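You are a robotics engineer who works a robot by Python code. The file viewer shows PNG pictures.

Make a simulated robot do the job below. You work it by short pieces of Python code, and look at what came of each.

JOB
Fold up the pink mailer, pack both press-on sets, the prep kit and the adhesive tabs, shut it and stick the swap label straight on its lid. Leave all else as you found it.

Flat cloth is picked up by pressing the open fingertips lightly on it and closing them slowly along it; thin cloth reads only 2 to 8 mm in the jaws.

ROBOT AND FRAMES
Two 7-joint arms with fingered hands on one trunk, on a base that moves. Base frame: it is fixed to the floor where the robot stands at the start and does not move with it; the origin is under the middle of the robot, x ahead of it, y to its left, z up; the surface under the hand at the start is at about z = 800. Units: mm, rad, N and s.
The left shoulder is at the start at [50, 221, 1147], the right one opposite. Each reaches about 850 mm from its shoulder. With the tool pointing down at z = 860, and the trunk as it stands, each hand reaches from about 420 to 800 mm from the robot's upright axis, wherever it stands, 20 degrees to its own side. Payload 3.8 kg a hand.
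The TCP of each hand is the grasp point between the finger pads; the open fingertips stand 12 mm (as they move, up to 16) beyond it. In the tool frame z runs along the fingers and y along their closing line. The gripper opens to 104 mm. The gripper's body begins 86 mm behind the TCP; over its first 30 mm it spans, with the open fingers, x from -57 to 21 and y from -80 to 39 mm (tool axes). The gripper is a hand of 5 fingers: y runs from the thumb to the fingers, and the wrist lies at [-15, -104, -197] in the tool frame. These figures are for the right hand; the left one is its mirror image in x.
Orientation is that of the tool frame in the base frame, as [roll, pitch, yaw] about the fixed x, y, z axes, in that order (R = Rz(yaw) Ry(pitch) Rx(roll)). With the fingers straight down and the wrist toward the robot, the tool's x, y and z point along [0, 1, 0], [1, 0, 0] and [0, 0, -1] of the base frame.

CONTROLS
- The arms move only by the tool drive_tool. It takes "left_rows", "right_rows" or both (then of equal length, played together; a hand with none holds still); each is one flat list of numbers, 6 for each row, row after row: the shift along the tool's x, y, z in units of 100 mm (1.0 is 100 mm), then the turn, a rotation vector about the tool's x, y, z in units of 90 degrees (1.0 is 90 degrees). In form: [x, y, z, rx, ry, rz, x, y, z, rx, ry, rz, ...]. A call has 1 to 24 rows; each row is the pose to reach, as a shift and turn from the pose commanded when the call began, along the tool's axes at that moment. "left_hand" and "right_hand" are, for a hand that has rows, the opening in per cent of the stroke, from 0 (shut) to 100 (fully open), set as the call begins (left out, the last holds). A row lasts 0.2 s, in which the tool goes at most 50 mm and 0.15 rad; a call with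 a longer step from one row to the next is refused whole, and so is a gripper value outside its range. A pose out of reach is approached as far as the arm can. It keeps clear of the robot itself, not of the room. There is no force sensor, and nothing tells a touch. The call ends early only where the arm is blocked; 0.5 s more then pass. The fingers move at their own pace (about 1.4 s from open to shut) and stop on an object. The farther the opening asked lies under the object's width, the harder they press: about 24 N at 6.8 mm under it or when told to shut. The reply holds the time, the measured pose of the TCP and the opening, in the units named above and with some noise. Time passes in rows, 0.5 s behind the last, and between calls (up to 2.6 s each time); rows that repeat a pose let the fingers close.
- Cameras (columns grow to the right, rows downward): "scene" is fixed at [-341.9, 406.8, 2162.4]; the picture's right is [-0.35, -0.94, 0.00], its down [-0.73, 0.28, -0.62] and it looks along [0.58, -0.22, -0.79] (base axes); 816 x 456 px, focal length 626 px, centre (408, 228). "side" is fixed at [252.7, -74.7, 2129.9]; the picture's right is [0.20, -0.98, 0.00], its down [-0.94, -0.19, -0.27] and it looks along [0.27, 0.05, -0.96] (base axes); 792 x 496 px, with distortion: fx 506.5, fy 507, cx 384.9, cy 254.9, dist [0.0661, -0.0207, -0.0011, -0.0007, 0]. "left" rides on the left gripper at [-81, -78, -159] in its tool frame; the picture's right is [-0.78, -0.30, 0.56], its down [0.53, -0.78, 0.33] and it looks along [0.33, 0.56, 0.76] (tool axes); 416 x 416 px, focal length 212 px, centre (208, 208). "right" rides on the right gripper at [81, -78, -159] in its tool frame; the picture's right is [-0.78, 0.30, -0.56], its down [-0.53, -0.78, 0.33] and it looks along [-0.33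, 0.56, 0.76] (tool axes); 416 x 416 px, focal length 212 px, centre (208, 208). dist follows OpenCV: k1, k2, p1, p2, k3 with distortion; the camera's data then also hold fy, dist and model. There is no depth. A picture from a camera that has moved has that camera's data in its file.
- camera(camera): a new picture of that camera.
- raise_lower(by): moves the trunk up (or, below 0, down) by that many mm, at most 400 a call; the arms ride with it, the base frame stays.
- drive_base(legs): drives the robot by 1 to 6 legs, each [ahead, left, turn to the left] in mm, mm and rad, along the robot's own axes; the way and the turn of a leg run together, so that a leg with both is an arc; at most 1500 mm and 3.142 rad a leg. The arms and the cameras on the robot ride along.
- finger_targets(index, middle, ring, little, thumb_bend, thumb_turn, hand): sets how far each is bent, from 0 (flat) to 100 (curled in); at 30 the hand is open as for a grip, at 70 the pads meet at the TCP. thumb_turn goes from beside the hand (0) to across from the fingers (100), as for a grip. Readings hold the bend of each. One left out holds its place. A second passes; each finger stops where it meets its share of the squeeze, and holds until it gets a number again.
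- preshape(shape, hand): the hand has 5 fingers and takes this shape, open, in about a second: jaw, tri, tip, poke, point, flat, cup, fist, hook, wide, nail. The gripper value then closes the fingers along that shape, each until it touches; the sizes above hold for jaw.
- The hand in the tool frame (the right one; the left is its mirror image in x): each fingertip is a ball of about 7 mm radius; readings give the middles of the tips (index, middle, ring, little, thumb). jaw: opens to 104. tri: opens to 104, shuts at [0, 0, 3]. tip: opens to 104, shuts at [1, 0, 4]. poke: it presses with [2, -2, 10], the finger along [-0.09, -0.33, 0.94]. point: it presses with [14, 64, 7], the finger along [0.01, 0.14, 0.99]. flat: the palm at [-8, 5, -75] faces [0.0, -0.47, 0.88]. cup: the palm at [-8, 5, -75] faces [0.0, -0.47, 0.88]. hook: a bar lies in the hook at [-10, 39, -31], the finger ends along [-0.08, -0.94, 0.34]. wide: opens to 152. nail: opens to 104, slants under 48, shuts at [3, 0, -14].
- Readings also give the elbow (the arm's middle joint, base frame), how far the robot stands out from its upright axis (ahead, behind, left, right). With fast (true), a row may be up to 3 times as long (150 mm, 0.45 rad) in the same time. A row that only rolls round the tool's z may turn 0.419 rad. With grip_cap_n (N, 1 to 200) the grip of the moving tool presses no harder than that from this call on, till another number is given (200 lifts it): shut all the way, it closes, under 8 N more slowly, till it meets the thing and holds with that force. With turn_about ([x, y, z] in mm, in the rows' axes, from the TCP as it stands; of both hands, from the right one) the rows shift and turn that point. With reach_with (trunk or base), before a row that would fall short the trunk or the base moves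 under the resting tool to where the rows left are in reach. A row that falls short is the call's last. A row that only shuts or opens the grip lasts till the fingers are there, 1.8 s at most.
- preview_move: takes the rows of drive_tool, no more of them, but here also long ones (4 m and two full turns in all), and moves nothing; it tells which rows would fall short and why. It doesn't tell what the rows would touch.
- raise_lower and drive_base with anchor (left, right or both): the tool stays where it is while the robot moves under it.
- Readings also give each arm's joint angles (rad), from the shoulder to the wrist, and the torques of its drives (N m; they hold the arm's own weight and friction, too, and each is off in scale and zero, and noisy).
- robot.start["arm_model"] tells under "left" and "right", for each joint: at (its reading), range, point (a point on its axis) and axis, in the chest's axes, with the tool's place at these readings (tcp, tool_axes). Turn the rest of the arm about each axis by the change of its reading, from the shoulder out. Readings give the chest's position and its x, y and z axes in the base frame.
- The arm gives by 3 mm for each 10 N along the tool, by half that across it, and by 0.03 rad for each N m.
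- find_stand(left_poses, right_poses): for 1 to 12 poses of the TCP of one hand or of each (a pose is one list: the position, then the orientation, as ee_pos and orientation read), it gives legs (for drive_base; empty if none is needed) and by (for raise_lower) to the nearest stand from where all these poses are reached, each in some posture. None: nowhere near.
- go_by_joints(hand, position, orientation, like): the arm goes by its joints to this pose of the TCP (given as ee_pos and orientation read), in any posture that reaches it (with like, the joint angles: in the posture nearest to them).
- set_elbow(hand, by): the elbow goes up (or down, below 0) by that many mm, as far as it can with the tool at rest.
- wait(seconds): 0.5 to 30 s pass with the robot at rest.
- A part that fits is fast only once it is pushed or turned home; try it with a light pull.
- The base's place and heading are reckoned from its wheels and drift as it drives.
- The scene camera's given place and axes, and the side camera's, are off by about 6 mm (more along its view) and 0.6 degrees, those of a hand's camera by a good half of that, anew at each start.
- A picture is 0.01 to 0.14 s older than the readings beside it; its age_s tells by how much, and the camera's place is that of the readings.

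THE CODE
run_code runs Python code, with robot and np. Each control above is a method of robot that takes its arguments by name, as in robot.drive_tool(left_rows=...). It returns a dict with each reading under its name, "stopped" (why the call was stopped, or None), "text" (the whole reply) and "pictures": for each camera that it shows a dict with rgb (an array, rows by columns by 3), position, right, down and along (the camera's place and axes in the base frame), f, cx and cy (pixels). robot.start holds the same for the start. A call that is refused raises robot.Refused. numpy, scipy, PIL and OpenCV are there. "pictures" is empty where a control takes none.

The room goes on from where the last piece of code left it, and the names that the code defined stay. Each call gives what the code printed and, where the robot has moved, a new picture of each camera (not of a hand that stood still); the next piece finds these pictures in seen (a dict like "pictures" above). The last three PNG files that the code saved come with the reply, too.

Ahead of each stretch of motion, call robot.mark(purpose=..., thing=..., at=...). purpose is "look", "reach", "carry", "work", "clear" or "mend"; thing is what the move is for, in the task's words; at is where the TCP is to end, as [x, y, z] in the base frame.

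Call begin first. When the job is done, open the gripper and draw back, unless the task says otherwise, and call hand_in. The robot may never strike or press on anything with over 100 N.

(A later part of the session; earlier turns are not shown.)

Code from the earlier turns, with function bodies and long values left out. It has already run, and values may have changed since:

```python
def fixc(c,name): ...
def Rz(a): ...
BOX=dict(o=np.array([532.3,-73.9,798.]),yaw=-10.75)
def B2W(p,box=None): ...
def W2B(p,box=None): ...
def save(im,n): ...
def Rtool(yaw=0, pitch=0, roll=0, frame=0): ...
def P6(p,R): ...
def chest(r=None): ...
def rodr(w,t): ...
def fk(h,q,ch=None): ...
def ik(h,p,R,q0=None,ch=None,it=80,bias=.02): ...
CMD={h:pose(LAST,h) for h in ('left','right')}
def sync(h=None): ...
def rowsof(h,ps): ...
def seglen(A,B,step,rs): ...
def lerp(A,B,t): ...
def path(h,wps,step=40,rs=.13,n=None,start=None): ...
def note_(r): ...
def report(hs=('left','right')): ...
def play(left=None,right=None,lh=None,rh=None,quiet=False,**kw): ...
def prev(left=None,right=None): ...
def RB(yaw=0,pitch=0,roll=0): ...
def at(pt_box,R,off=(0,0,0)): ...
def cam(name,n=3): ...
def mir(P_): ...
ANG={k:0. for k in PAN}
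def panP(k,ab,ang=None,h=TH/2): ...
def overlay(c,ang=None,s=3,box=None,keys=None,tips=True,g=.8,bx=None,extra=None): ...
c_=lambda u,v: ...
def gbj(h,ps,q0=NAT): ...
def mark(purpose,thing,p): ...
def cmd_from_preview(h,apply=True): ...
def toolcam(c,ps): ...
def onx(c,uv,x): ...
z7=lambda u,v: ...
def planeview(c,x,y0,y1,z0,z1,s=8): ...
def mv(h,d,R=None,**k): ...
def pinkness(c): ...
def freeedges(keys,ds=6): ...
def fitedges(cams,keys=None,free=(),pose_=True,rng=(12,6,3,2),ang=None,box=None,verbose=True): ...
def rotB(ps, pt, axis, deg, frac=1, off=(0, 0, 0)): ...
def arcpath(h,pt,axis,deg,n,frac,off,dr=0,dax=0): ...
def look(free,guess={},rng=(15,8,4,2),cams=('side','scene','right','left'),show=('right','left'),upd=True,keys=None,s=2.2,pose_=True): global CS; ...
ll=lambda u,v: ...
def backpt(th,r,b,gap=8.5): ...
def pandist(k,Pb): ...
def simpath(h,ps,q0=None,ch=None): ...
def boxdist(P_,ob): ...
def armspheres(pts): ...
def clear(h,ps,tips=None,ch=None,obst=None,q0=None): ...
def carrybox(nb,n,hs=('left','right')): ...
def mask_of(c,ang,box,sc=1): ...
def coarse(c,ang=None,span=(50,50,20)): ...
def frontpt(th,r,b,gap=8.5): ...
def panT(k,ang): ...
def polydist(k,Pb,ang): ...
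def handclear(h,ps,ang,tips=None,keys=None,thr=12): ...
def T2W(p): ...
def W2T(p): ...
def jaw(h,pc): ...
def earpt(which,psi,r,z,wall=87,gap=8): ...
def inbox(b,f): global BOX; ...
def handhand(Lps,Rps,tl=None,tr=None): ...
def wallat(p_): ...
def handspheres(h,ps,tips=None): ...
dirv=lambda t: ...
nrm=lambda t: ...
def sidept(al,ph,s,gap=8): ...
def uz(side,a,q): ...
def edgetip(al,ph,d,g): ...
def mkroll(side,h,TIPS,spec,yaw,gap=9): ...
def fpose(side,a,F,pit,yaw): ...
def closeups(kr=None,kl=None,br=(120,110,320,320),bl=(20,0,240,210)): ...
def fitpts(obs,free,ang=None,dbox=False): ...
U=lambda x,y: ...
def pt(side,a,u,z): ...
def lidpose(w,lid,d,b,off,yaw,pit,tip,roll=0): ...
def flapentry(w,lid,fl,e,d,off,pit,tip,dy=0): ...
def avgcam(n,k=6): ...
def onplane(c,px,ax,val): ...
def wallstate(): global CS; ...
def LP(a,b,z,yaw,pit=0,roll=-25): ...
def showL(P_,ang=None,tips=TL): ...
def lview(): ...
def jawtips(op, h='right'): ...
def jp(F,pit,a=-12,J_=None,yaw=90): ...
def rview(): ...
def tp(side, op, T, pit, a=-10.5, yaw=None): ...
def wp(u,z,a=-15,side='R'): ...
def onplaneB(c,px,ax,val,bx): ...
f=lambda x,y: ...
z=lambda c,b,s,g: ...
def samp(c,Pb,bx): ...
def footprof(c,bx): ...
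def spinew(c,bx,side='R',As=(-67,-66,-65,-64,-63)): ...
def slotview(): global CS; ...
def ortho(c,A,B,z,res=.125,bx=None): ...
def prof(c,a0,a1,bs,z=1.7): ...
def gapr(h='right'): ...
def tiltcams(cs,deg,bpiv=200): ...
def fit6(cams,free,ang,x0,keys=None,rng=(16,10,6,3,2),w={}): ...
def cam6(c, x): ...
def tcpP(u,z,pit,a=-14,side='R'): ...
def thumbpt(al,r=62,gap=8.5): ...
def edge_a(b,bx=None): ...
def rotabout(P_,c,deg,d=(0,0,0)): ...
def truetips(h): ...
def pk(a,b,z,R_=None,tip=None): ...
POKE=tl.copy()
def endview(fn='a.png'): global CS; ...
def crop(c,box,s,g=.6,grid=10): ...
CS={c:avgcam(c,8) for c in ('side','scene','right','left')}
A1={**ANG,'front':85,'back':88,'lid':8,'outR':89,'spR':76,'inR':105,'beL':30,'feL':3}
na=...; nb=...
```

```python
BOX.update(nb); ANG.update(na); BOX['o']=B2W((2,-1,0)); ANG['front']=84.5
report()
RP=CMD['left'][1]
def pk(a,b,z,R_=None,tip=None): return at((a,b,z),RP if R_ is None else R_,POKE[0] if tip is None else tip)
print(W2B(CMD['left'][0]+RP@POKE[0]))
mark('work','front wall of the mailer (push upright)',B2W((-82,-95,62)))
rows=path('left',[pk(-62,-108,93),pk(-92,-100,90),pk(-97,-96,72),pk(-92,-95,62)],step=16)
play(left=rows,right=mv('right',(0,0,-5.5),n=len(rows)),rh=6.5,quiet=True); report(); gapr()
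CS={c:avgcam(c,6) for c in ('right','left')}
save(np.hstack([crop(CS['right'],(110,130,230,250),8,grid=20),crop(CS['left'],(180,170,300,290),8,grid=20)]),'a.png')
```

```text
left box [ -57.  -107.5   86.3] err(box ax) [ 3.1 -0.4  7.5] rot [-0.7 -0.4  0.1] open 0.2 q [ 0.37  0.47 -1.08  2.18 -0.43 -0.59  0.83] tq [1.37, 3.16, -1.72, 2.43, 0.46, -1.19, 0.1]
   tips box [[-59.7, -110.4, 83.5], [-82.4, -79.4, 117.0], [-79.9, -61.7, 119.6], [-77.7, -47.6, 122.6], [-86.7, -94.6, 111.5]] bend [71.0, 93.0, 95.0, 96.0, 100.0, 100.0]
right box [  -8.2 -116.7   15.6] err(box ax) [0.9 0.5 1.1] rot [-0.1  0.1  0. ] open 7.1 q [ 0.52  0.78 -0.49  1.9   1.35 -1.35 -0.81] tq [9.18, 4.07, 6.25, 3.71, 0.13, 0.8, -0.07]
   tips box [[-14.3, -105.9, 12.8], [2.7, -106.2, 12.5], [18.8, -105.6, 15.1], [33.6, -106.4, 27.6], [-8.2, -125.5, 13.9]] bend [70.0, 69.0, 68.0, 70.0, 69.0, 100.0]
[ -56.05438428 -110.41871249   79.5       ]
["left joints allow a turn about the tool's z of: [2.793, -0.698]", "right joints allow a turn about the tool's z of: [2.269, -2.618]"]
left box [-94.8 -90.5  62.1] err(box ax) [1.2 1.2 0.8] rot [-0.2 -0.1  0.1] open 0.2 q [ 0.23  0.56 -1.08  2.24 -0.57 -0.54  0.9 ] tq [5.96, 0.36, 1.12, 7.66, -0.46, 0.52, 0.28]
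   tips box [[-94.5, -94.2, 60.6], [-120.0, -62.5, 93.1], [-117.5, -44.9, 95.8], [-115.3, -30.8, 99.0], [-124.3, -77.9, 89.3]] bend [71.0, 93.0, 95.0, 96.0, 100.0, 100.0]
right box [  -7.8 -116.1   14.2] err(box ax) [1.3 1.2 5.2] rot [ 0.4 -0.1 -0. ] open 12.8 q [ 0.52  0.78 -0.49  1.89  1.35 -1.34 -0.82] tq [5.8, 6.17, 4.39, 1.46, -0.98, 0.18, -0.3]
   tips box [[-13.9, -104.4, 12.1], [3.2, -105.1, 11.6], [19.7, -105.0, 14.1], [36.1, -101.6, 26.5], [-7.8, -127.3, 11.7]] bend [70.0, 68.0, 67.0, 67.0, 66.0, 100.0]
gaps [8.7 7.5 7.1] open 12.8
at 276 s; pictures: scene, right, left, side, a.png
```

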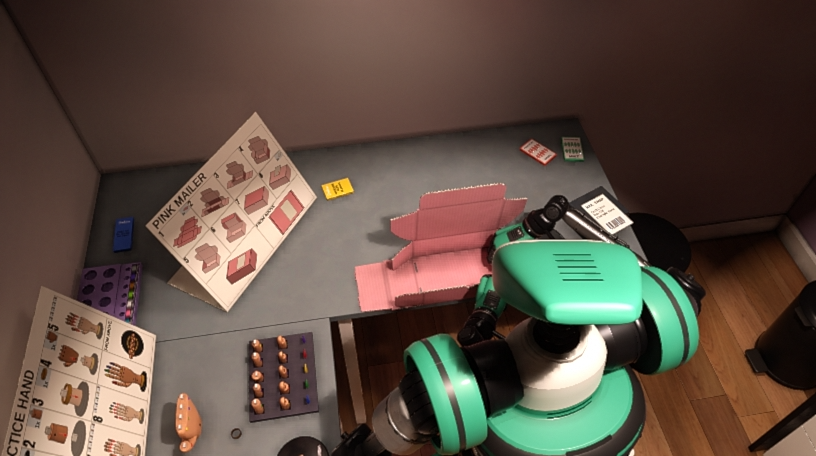

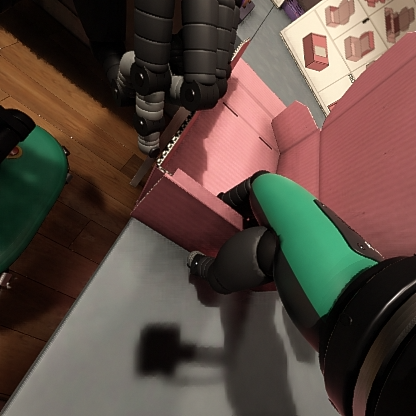

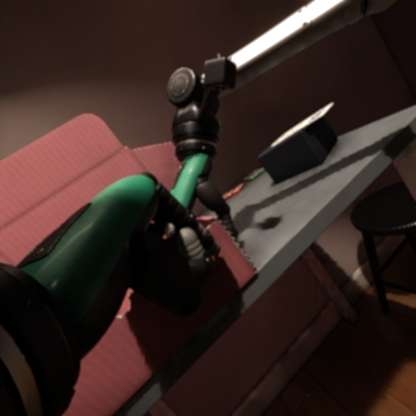

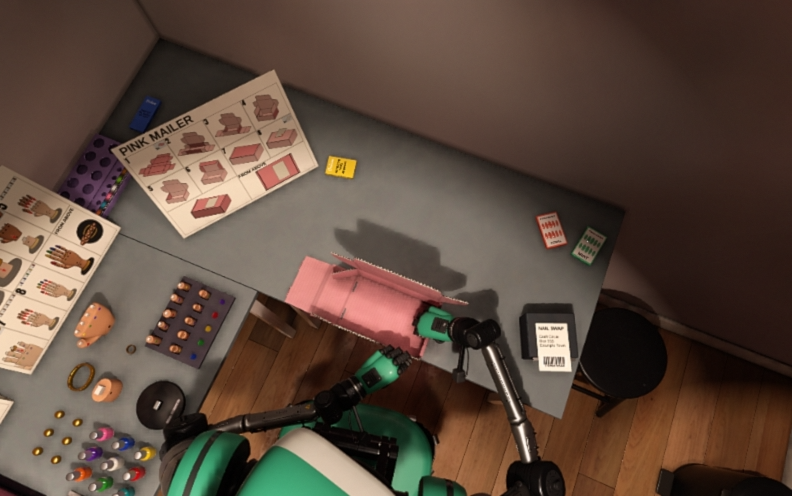

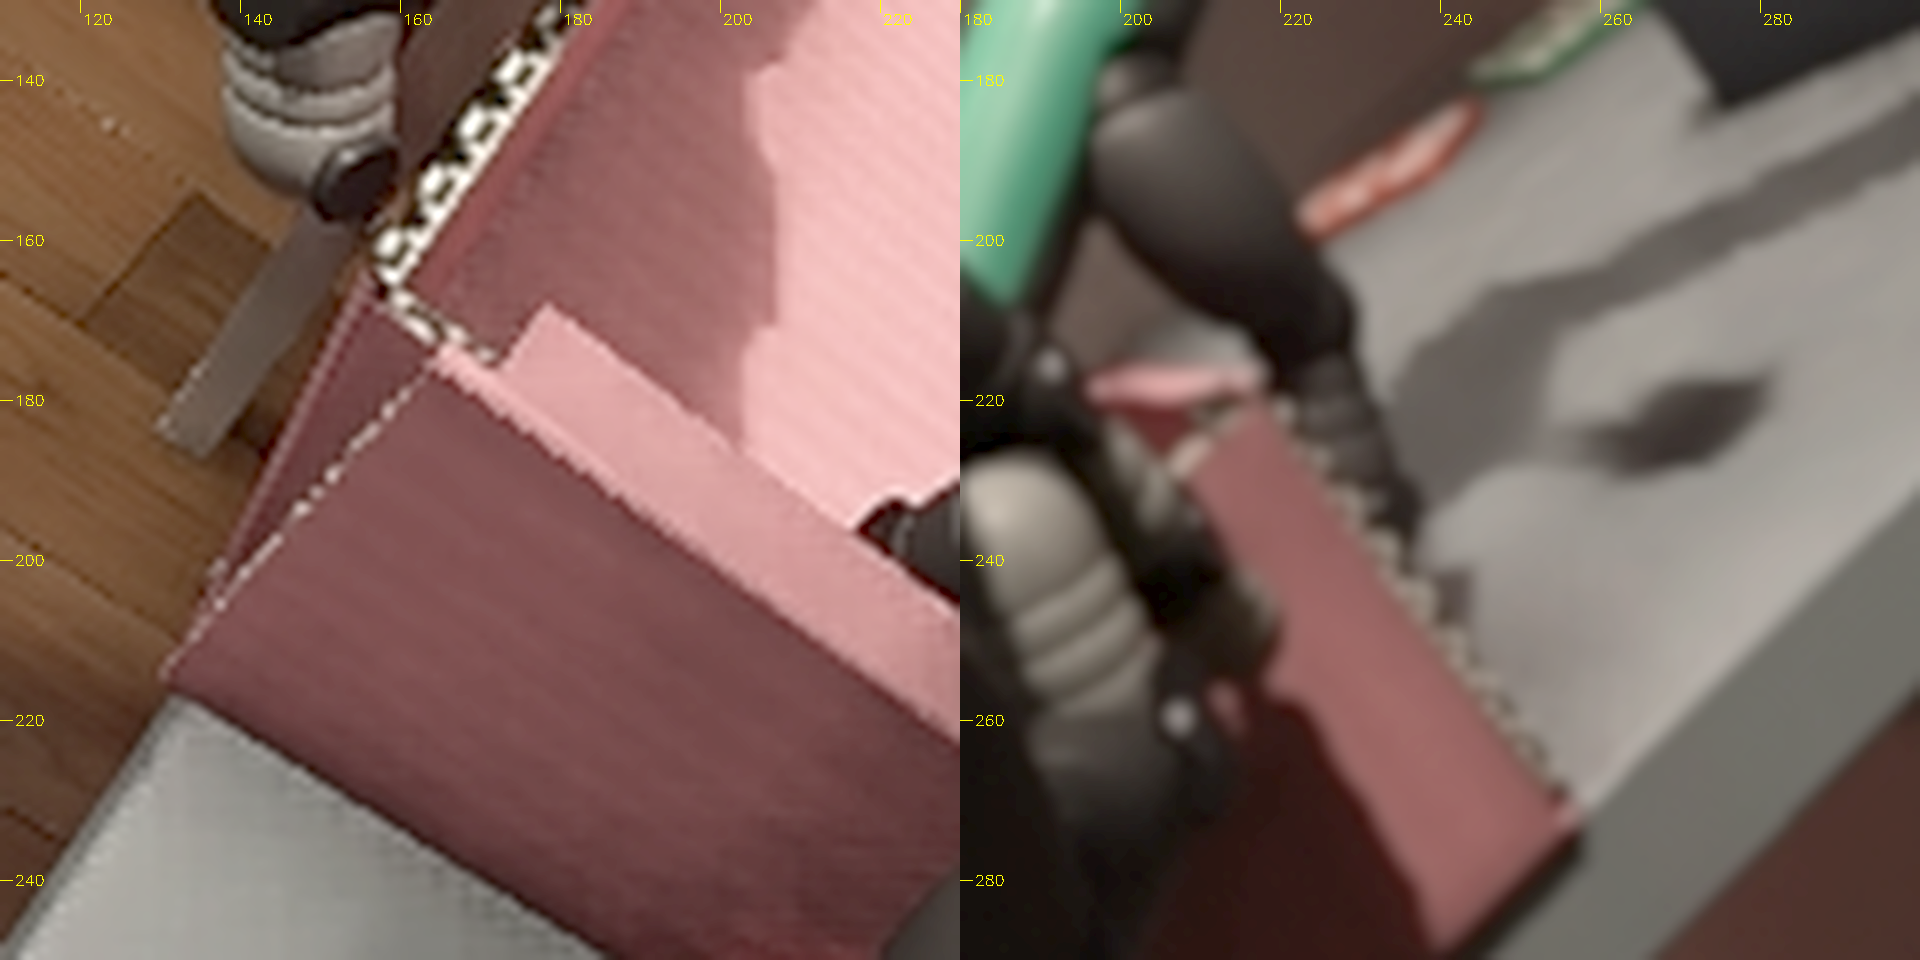

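```python
play(left=mv('left',(13.5,0,0),n=4),quiet=True); report(); gapr()
CS={c:avgcam(c,6) for c in ('right','left')}
save(np.hstack([crop(CS['right'],(110,130,230,250),8,grid=20),crop(CS['left'],(180,170,300,290),8,grid=20)]),'a.png')
```

```text
["left joints allow a turn about the tool's z of: [2.793, -0.698]"]
left box [-82.8 -91.4  62.5] err(box ax) [-0.3  0.3  1.2] rot [-0.3 -0.  -0. ] open 0.2 q [ 0.27  0.54 -1.07  2.21 -0.53 -0.53  0.9 ] tq [6.05, 0.4, 2.55, 6.86, -0.89, -0.03, 0.13]
   tips box [[-84.4, -94.2, 58.8], [-107.9, -63.4, 93.5], [-105.4, -45.7, 96.2], [-103.2, -31.7, 99.3], [-112.2, -78.8, 89.7]] bend [72.0, 93.0, 95.0, 96.0, 100.0, 100.0]
right box [  -7.6 -116.3   14.2] err(box ax) [1.6 1.  5.2] rot [ 0.3 -0.3 -0. ] open 11.4 q [ 0.52  0.78 -0.49  1.89  1.35 -1.34 -0.82] tq [5.18, 5.14, 3.89, 1.82, -0.51, -0.33, -0.21]
   tips box [[-13.6, -104.7, 12.0], [3.4, -105.4, 11.6], [19.5, -105.8, 14.8], [34.1, -105.2, 26.6], [-7.4, -126.8, 12.4]] bend [69.0, 68.0, 68.0, 69.0, 67.0, 100.0]
gaps [7.9 6.7 5.8] open 11.4
at 277 s; pictures: scene, left, side, a.png
```

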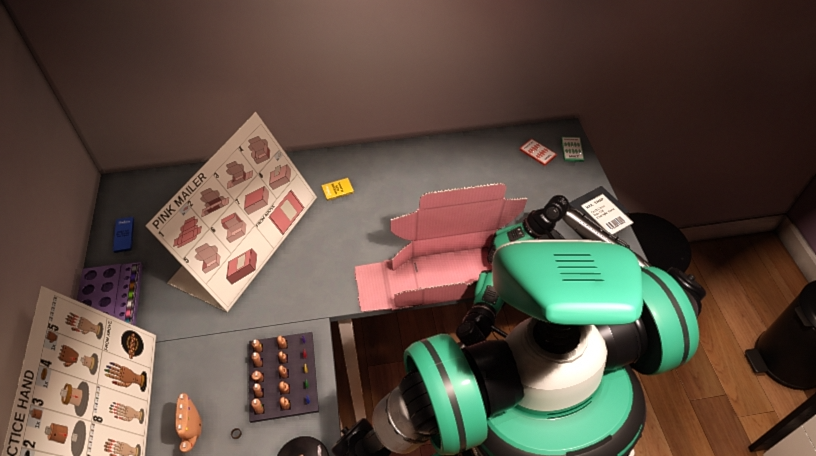

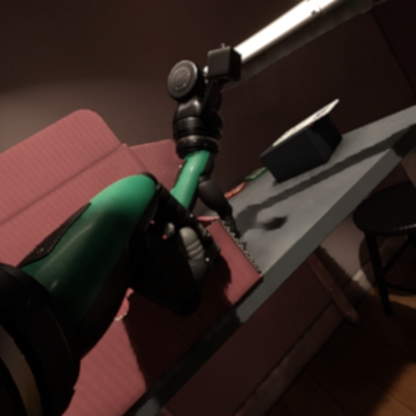

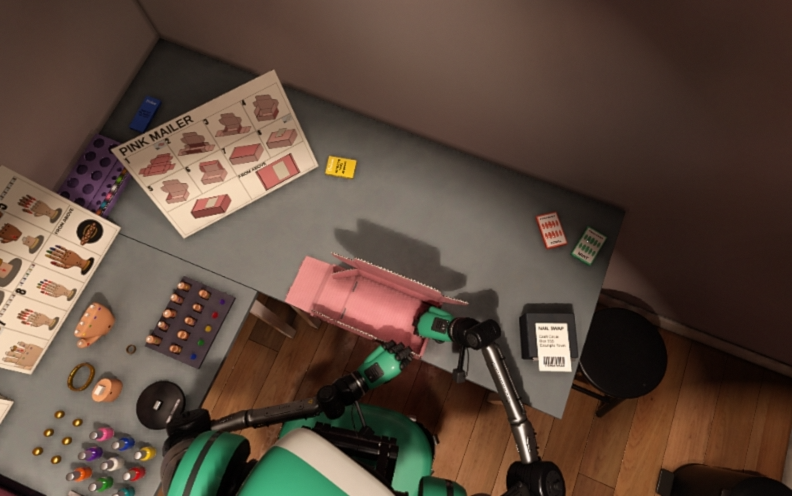

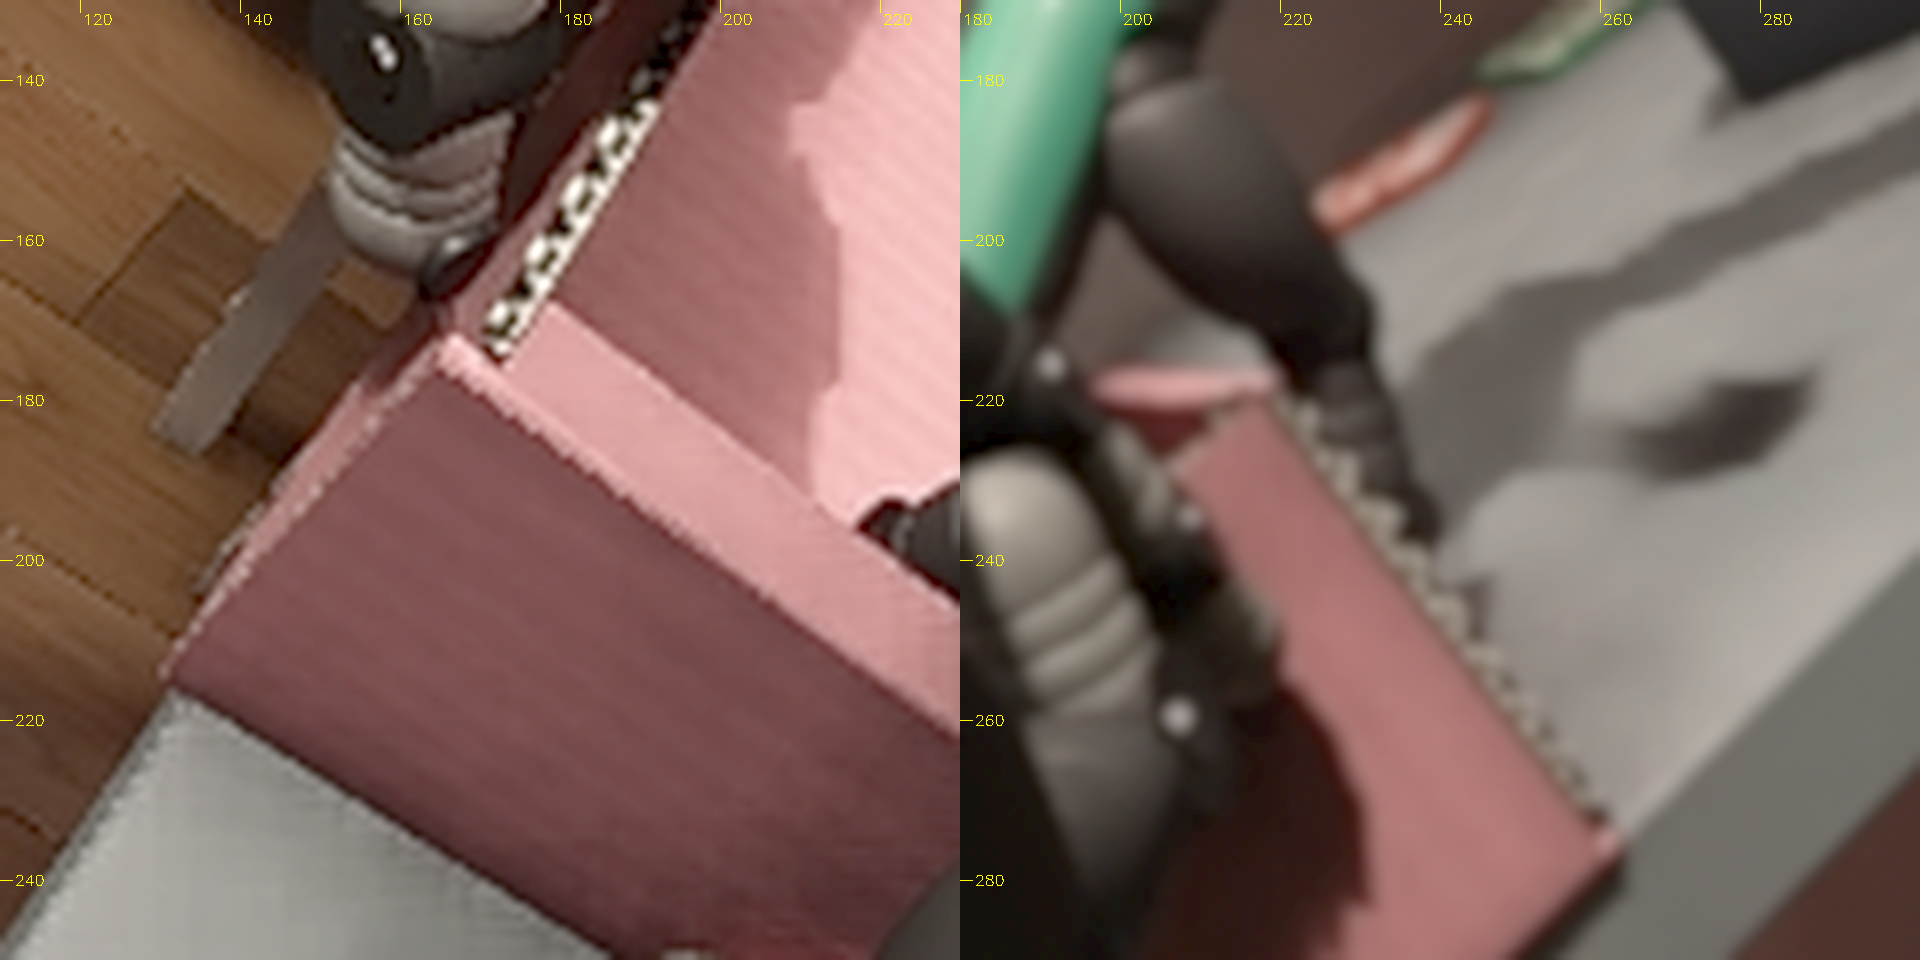

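```python
mark('work','right inner wall of the mailer (into its slots)',CMD['right'])
play(right=[CMD['right']],rh=0,quiet=True); report(['right']); gapr()
def cview(fn='a.png'):
    global CS
    CS={c:avgcam(c,6) for c in ('right','left')}
    save(np.hstack([crop(CS['right'],(150,150,198,198),20),crop(CS['left'],(190,195,238,243),20)]),fn)
cview()
```

```text
["right joints allow a turn about the tool's z of: [2.094, -2.618]"]
right box [  -7.6 -115.5   14.6] err(box ax) [1.5 1.8 5.6] rot [ 0.3 -0.2 -0. ] open 10.6 q [ 0.52  0.78 -0.49  1.89  1.35 -1.34 -0.83] tq [5.91, 5.02, 3.6, 2.0, -0.38, -0.08, -0.23]
   tips box [[-12.4, -105.7, 12.0], [3.5, -105.2, 12.8], [19.8, -104.9, 14.8], [34.0, -104.4, 26.9], [-6.4, -124.5, 13.2]] bend [70.0, 69.0, 68.0, 69.0, 68.0, 100.0]
gaps [4.5 4.6 4.4] open 10.6
at 278 s; pictures: scene, side, a.png
```

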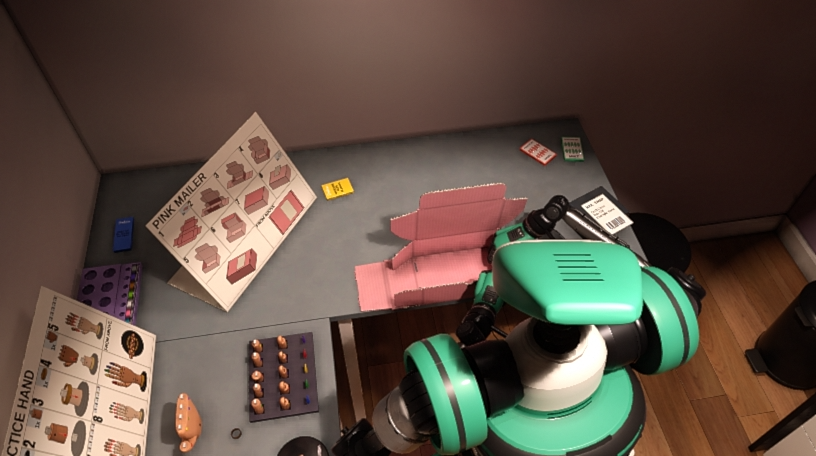

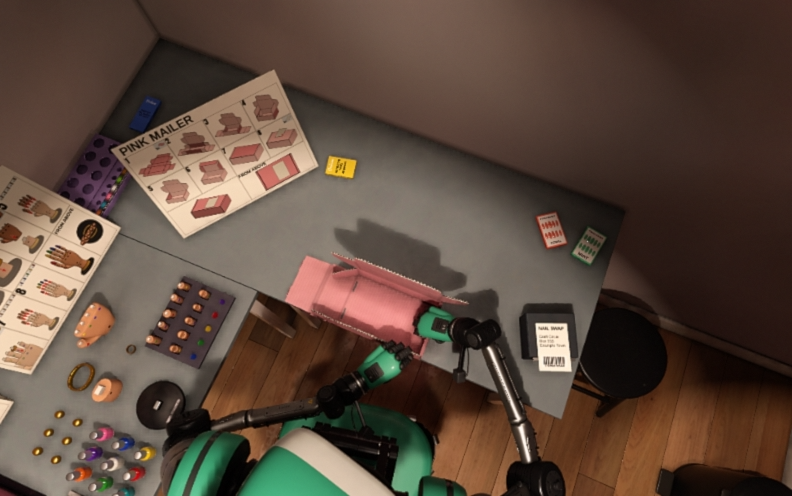

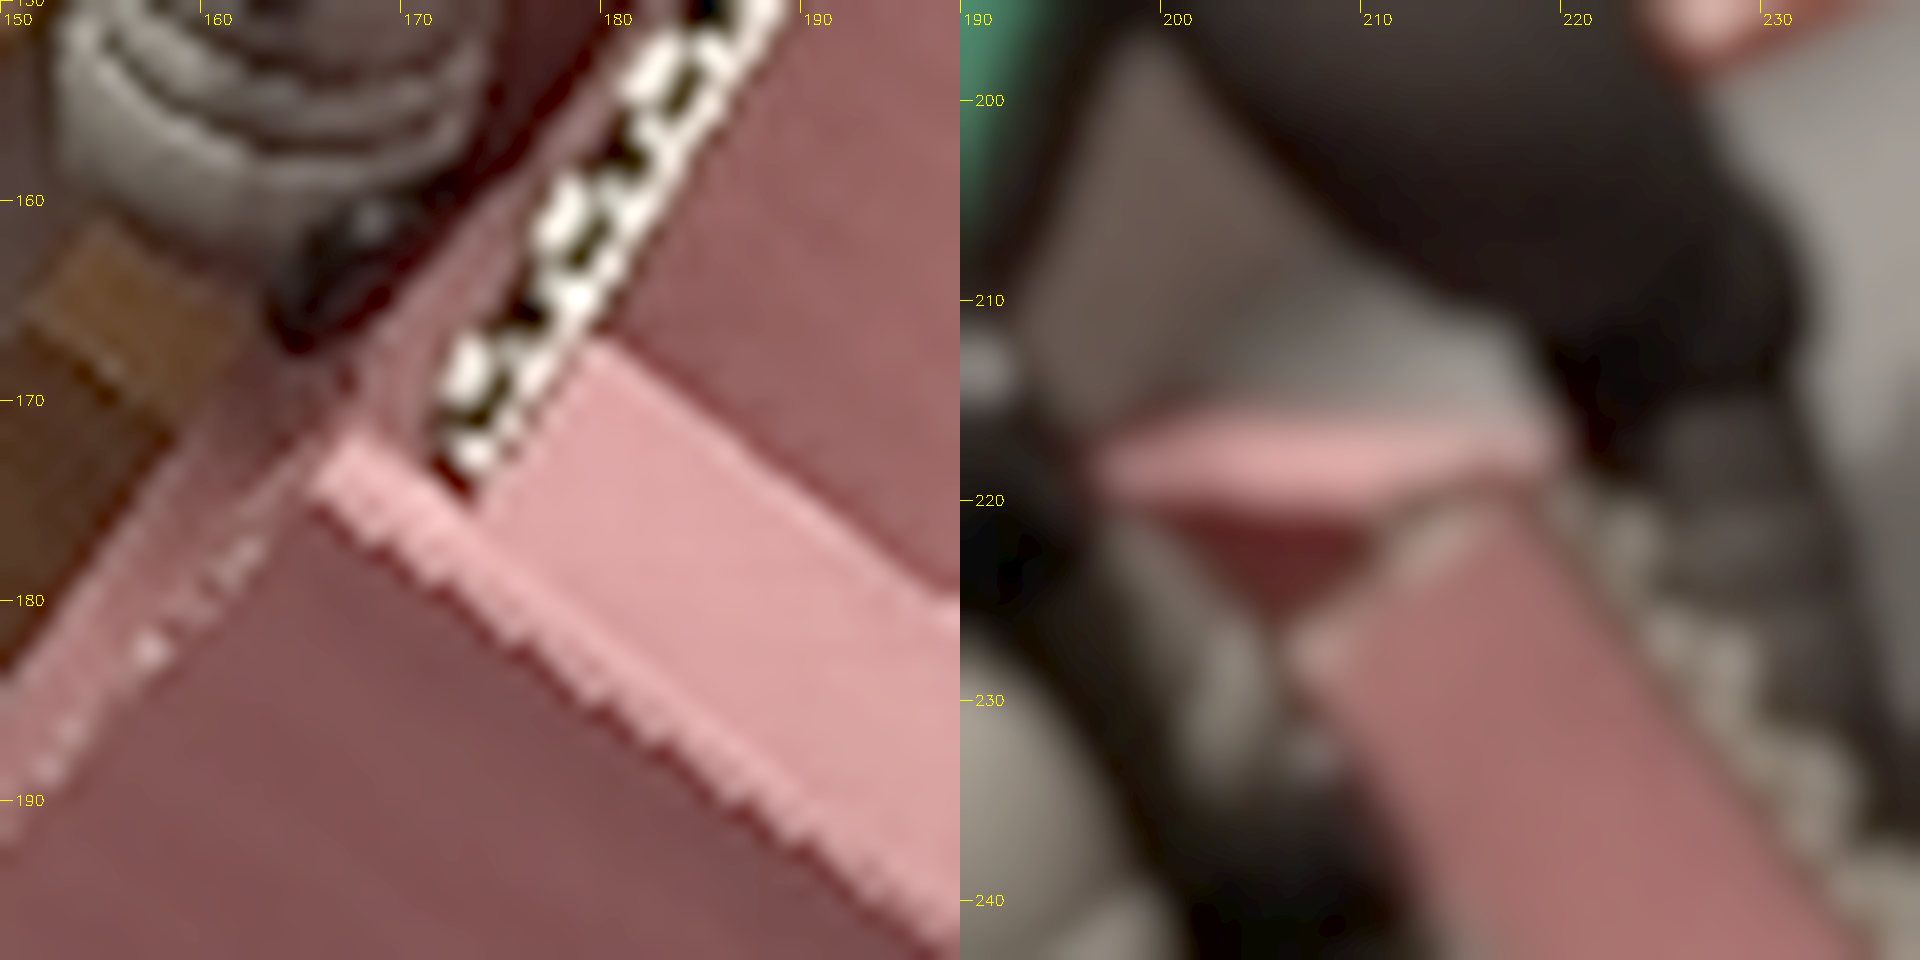

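```python
mark('work','top of the right wall of the mailer (press the tabs into the slots)',B2W((-58,-111,82)))
rows=path('left',[pk(-90,-96,66),pk(-90,-100,88),pk(-72,-108,96),pk(-57,-110.8,91)],step=18)
play(left=rows,quiet=True); report(['left'])
endview()
```

```text
["left joints allow a turn about the tool's z of: [2.793, -0.698]"]
left box [ -59.5 -108.4   91.6] err(box ax) [ 1.5 -0.9  1.3] rot [-0.1  0.1 -0. ] open 0.2 q [ 0.39  0.46 -1.09  2.2  -0.4  -0.63  0.82] tq [6.11, -1.09, 2.16, 7.32, -0.62, 0.75, 0.42]
   tips box [[-59.4, -110.4, 89.7], [-84.5, -80.5, 122.8], [-82.0, -62.8, 125.5], [-79.8, -48.8, 128.6], [-88.8, -95.8, 118.9]] bend [71.0, 93.0, 95.0, 96.0, 100.0, 100.0]
at 279 s; pictures: scene, left, side, a.png
```

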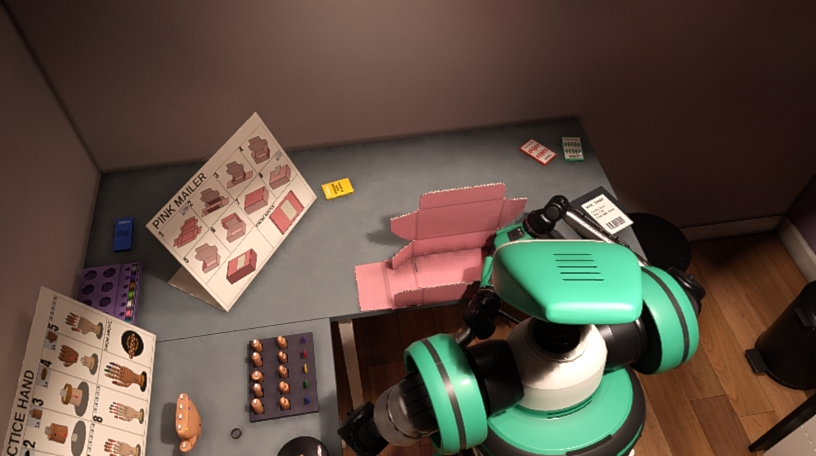

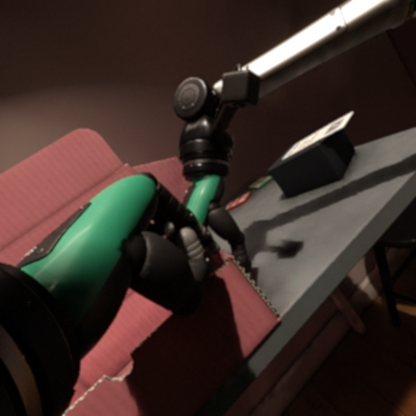

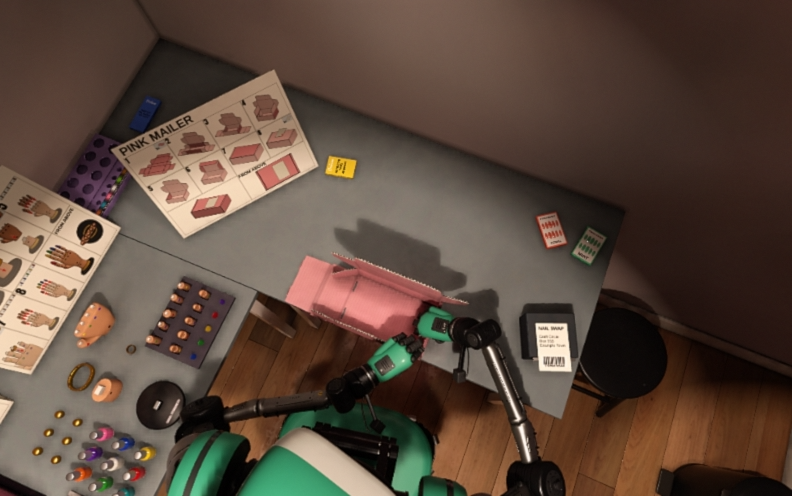

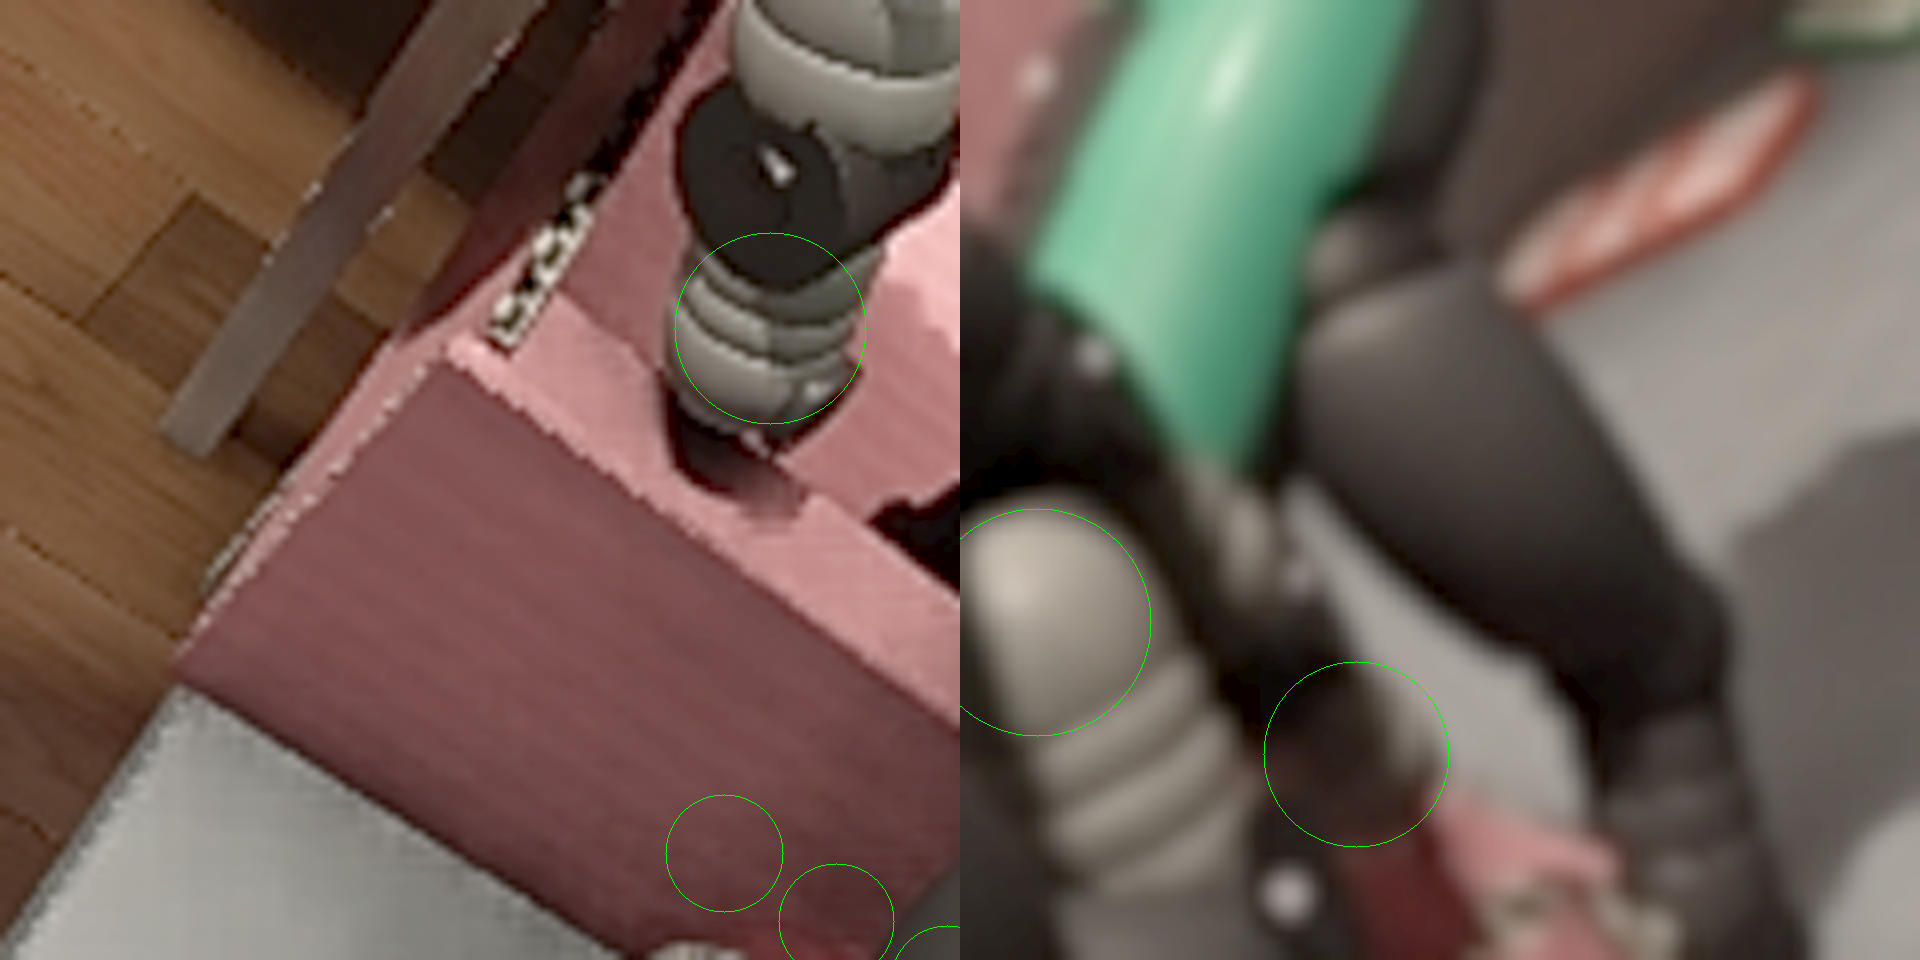

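```python
play(left=mv('left',(0,-1.2,-15),n=5),quiet=True); report(); gapr()
CS={c:avgcam(c,6) for c in ('right','left')}
save(np.hstack([crop(CS['right'],(150,150,198,198),20),crop(CS['left'],(200,225,248,273),20)]),'a.png')
```

```text
["left joints allow a turn about the tool's z of: [2.793, -0.698]"]
left box [ -63.9 -107.5   83.9] err(box ax) [-2.9  1.2  8.6] rot [-0.9 -0.5 -0. ] open 0.2 q [ 0.35  0.47 -1.08  2.18 -0.44 -0.58  0.83] tq [2.32, 3.03, -0.3, 1.59, 0.46, -1.17, 0.17]
   tips box [[-59.6, -111.6, 84.9], [-89.3, -79.3, 114.4], [-86.9, -61.6, 117.0], [-84.7, -47.5, 120.0], [-93.6, -94.7, 110.7]] bend [68.0, 93.0, 95.0, 96.0, 100.0, 100.0]
right box [  -7.6 -115.5   14.6] err(box ax) [1.5 1.8 5.6] rot [ 0.4 -0.4 -0. ] open 10.1 q [ 0.52  0.78 -0.49  1.89  1.35 -1.34 -0.83] tq [5.62, 4.37, 3.26, 2.55, -0.09, -0.12, -0.13]
   tips box [[-12.9, -104.9, 12.2], [3.5, -105.2, 12.8], [19.8, -104.9, 14.9], [34.0, -104.4, 27.1], [-6.4, -124.5, 13.1]] bend [70.0, 69.0, 68.0, 69.0, 68.0, 100.0]
gaps [5.4 4.6 4.4] open 10.1
at 281 s; pictures: scene, left, side, a.png
```

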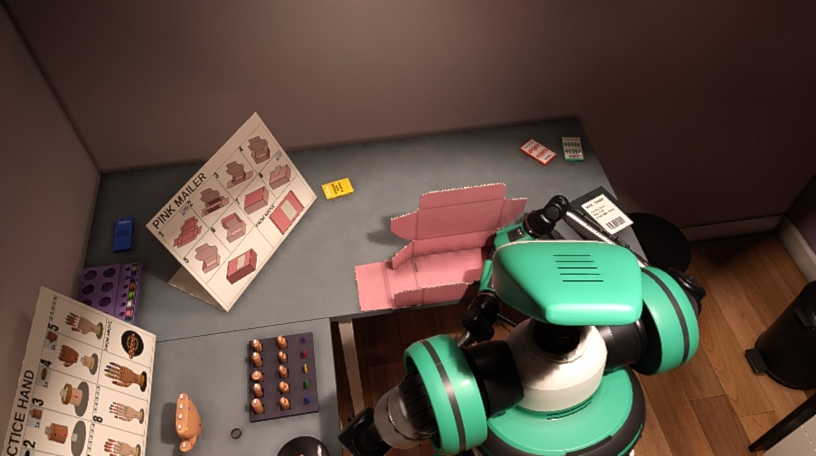

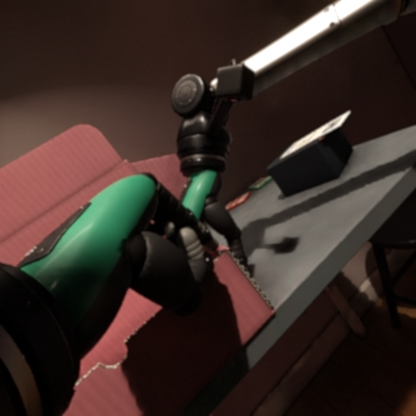

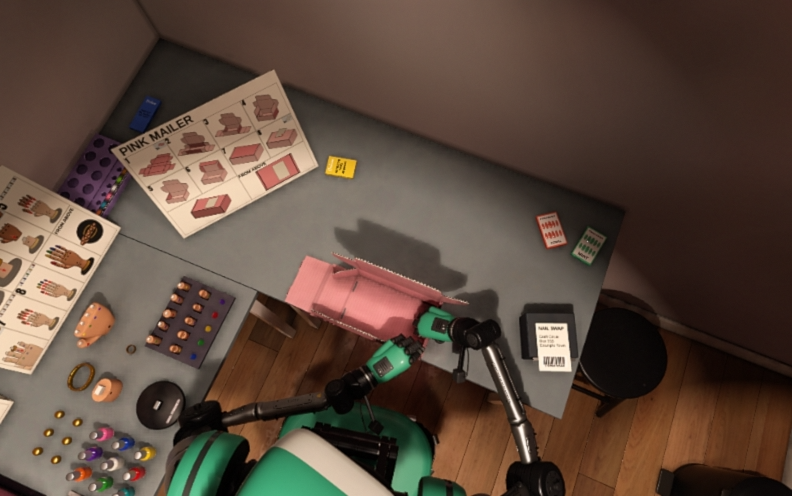

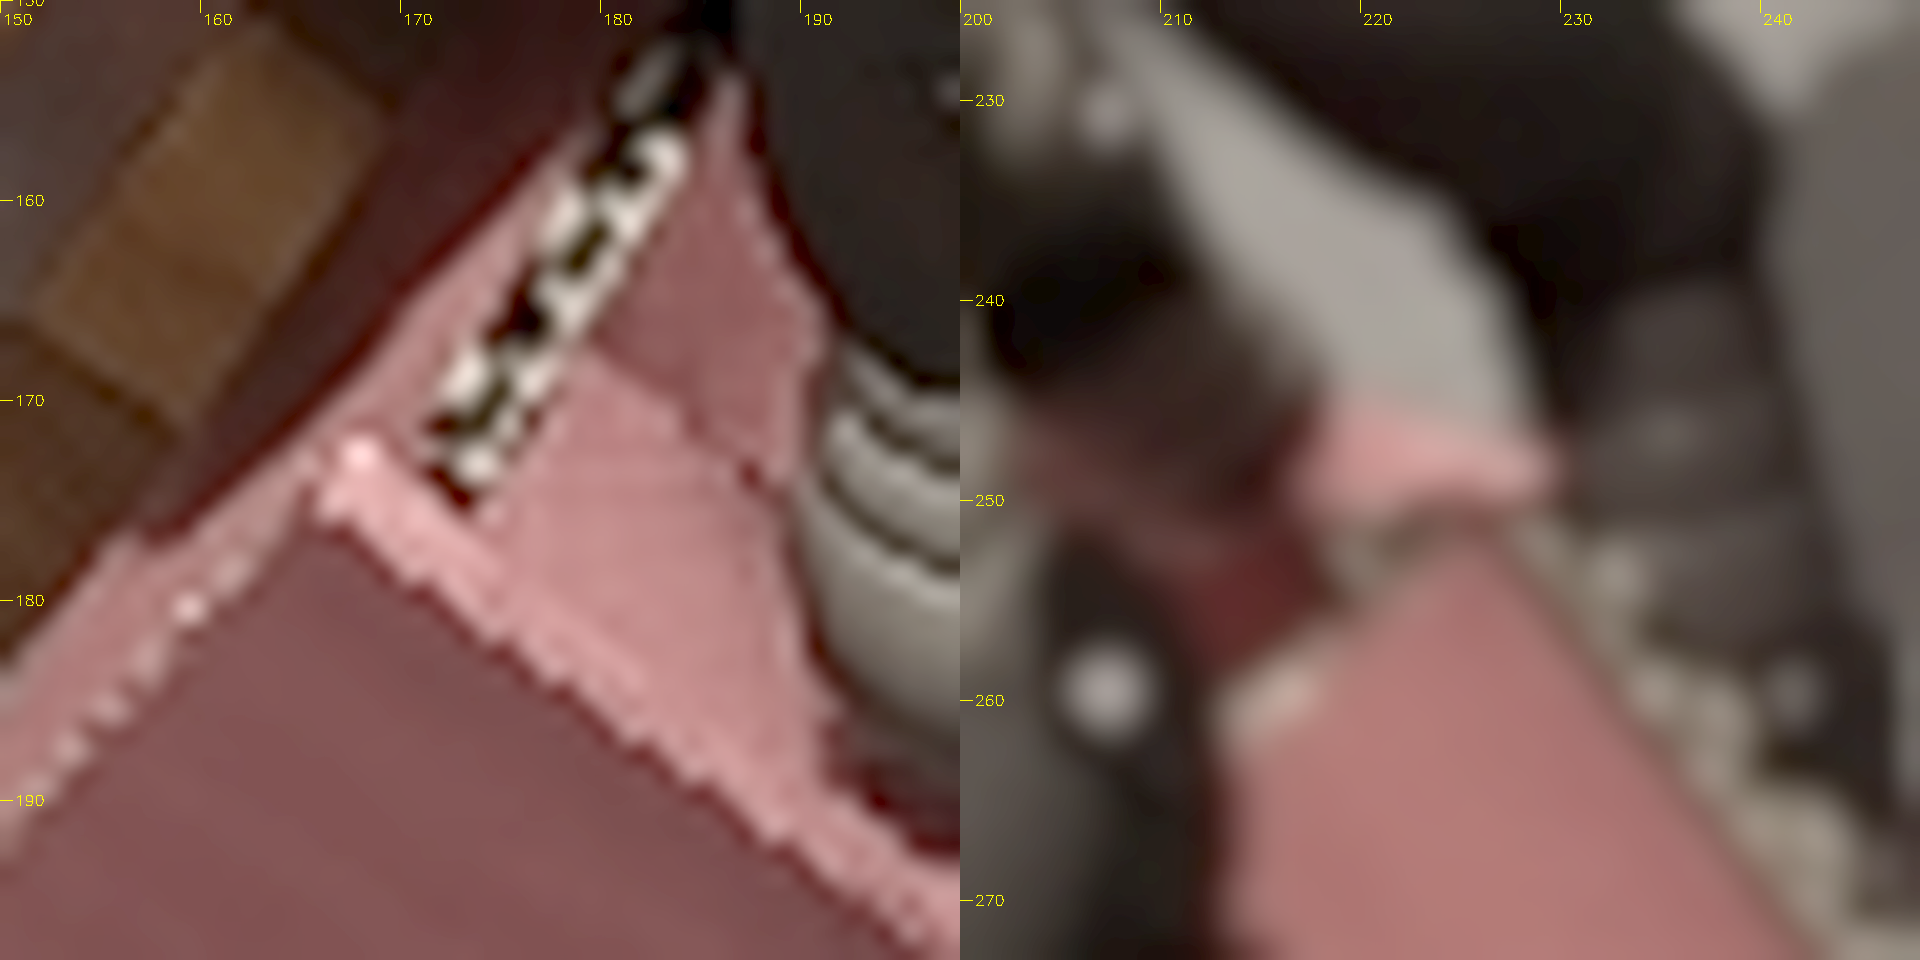

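```python
play(right=[CMD['right']]*2,rh=6.5,quiet=True); report(); gapr()
CS={c:avgcam(c,6) for c in ('right','left')}
save(np.hstack([crop(CS['right'],(150,150,198,198),20),crop(CS['left'],(200,225,248,273),20)]),'a.png')
```

```text
["right joints allow a turn about the tool's z of: [1.396, -2.618]"]
left box [ -61.7 -107.1   83.6] err(box ax) [-0.7  1.6  8.3] rot [-0.9 -0.5 -0. ] open 0.2 q [ 0.35  0.46 -1.08  2.18 -0.44 -0.58  0.83] tq [1.66, 1.95, -1.79, 1.29, 0.51, -1.15, 0.14]
   tips box [[-58.6, -111.6, 82.5], [-87.1, -78.8, 114.1], [-84.6, -61.1, 116.7], [-82.4, -47.1, 119.7], [-91.4, -94.2, 110.4]] bend [70.0, 93.0, 95.0, 96.0, 100.0, 100.0]
right box [  -9.  -115.3   15.7] err(box ax) [0.2 2.  6.7] rot [ 0.1 -0.3  0.1] open 12.1 q [ 0.52  0.78 -0.49  1.89  1.35 -1.34 -0.82] tq [5.47, 6.01, 4.14, 2.39, -0.32, -0.15, -0.16]
   tips box [[-14.7, -105.2, 14.7], [2.1, -104.9, 13.9], [18.4, -104.6, 16.0], [32.6, -104.1, 28.1], [-9.2, -126.7, 12.9]] bend [70.0, 69.0, 68.0, 69.0, 68.0, 100.0]
gaps [7.2 7.  6.8] open 12.1
at 282 s; pictures: scene, side, a.png
```

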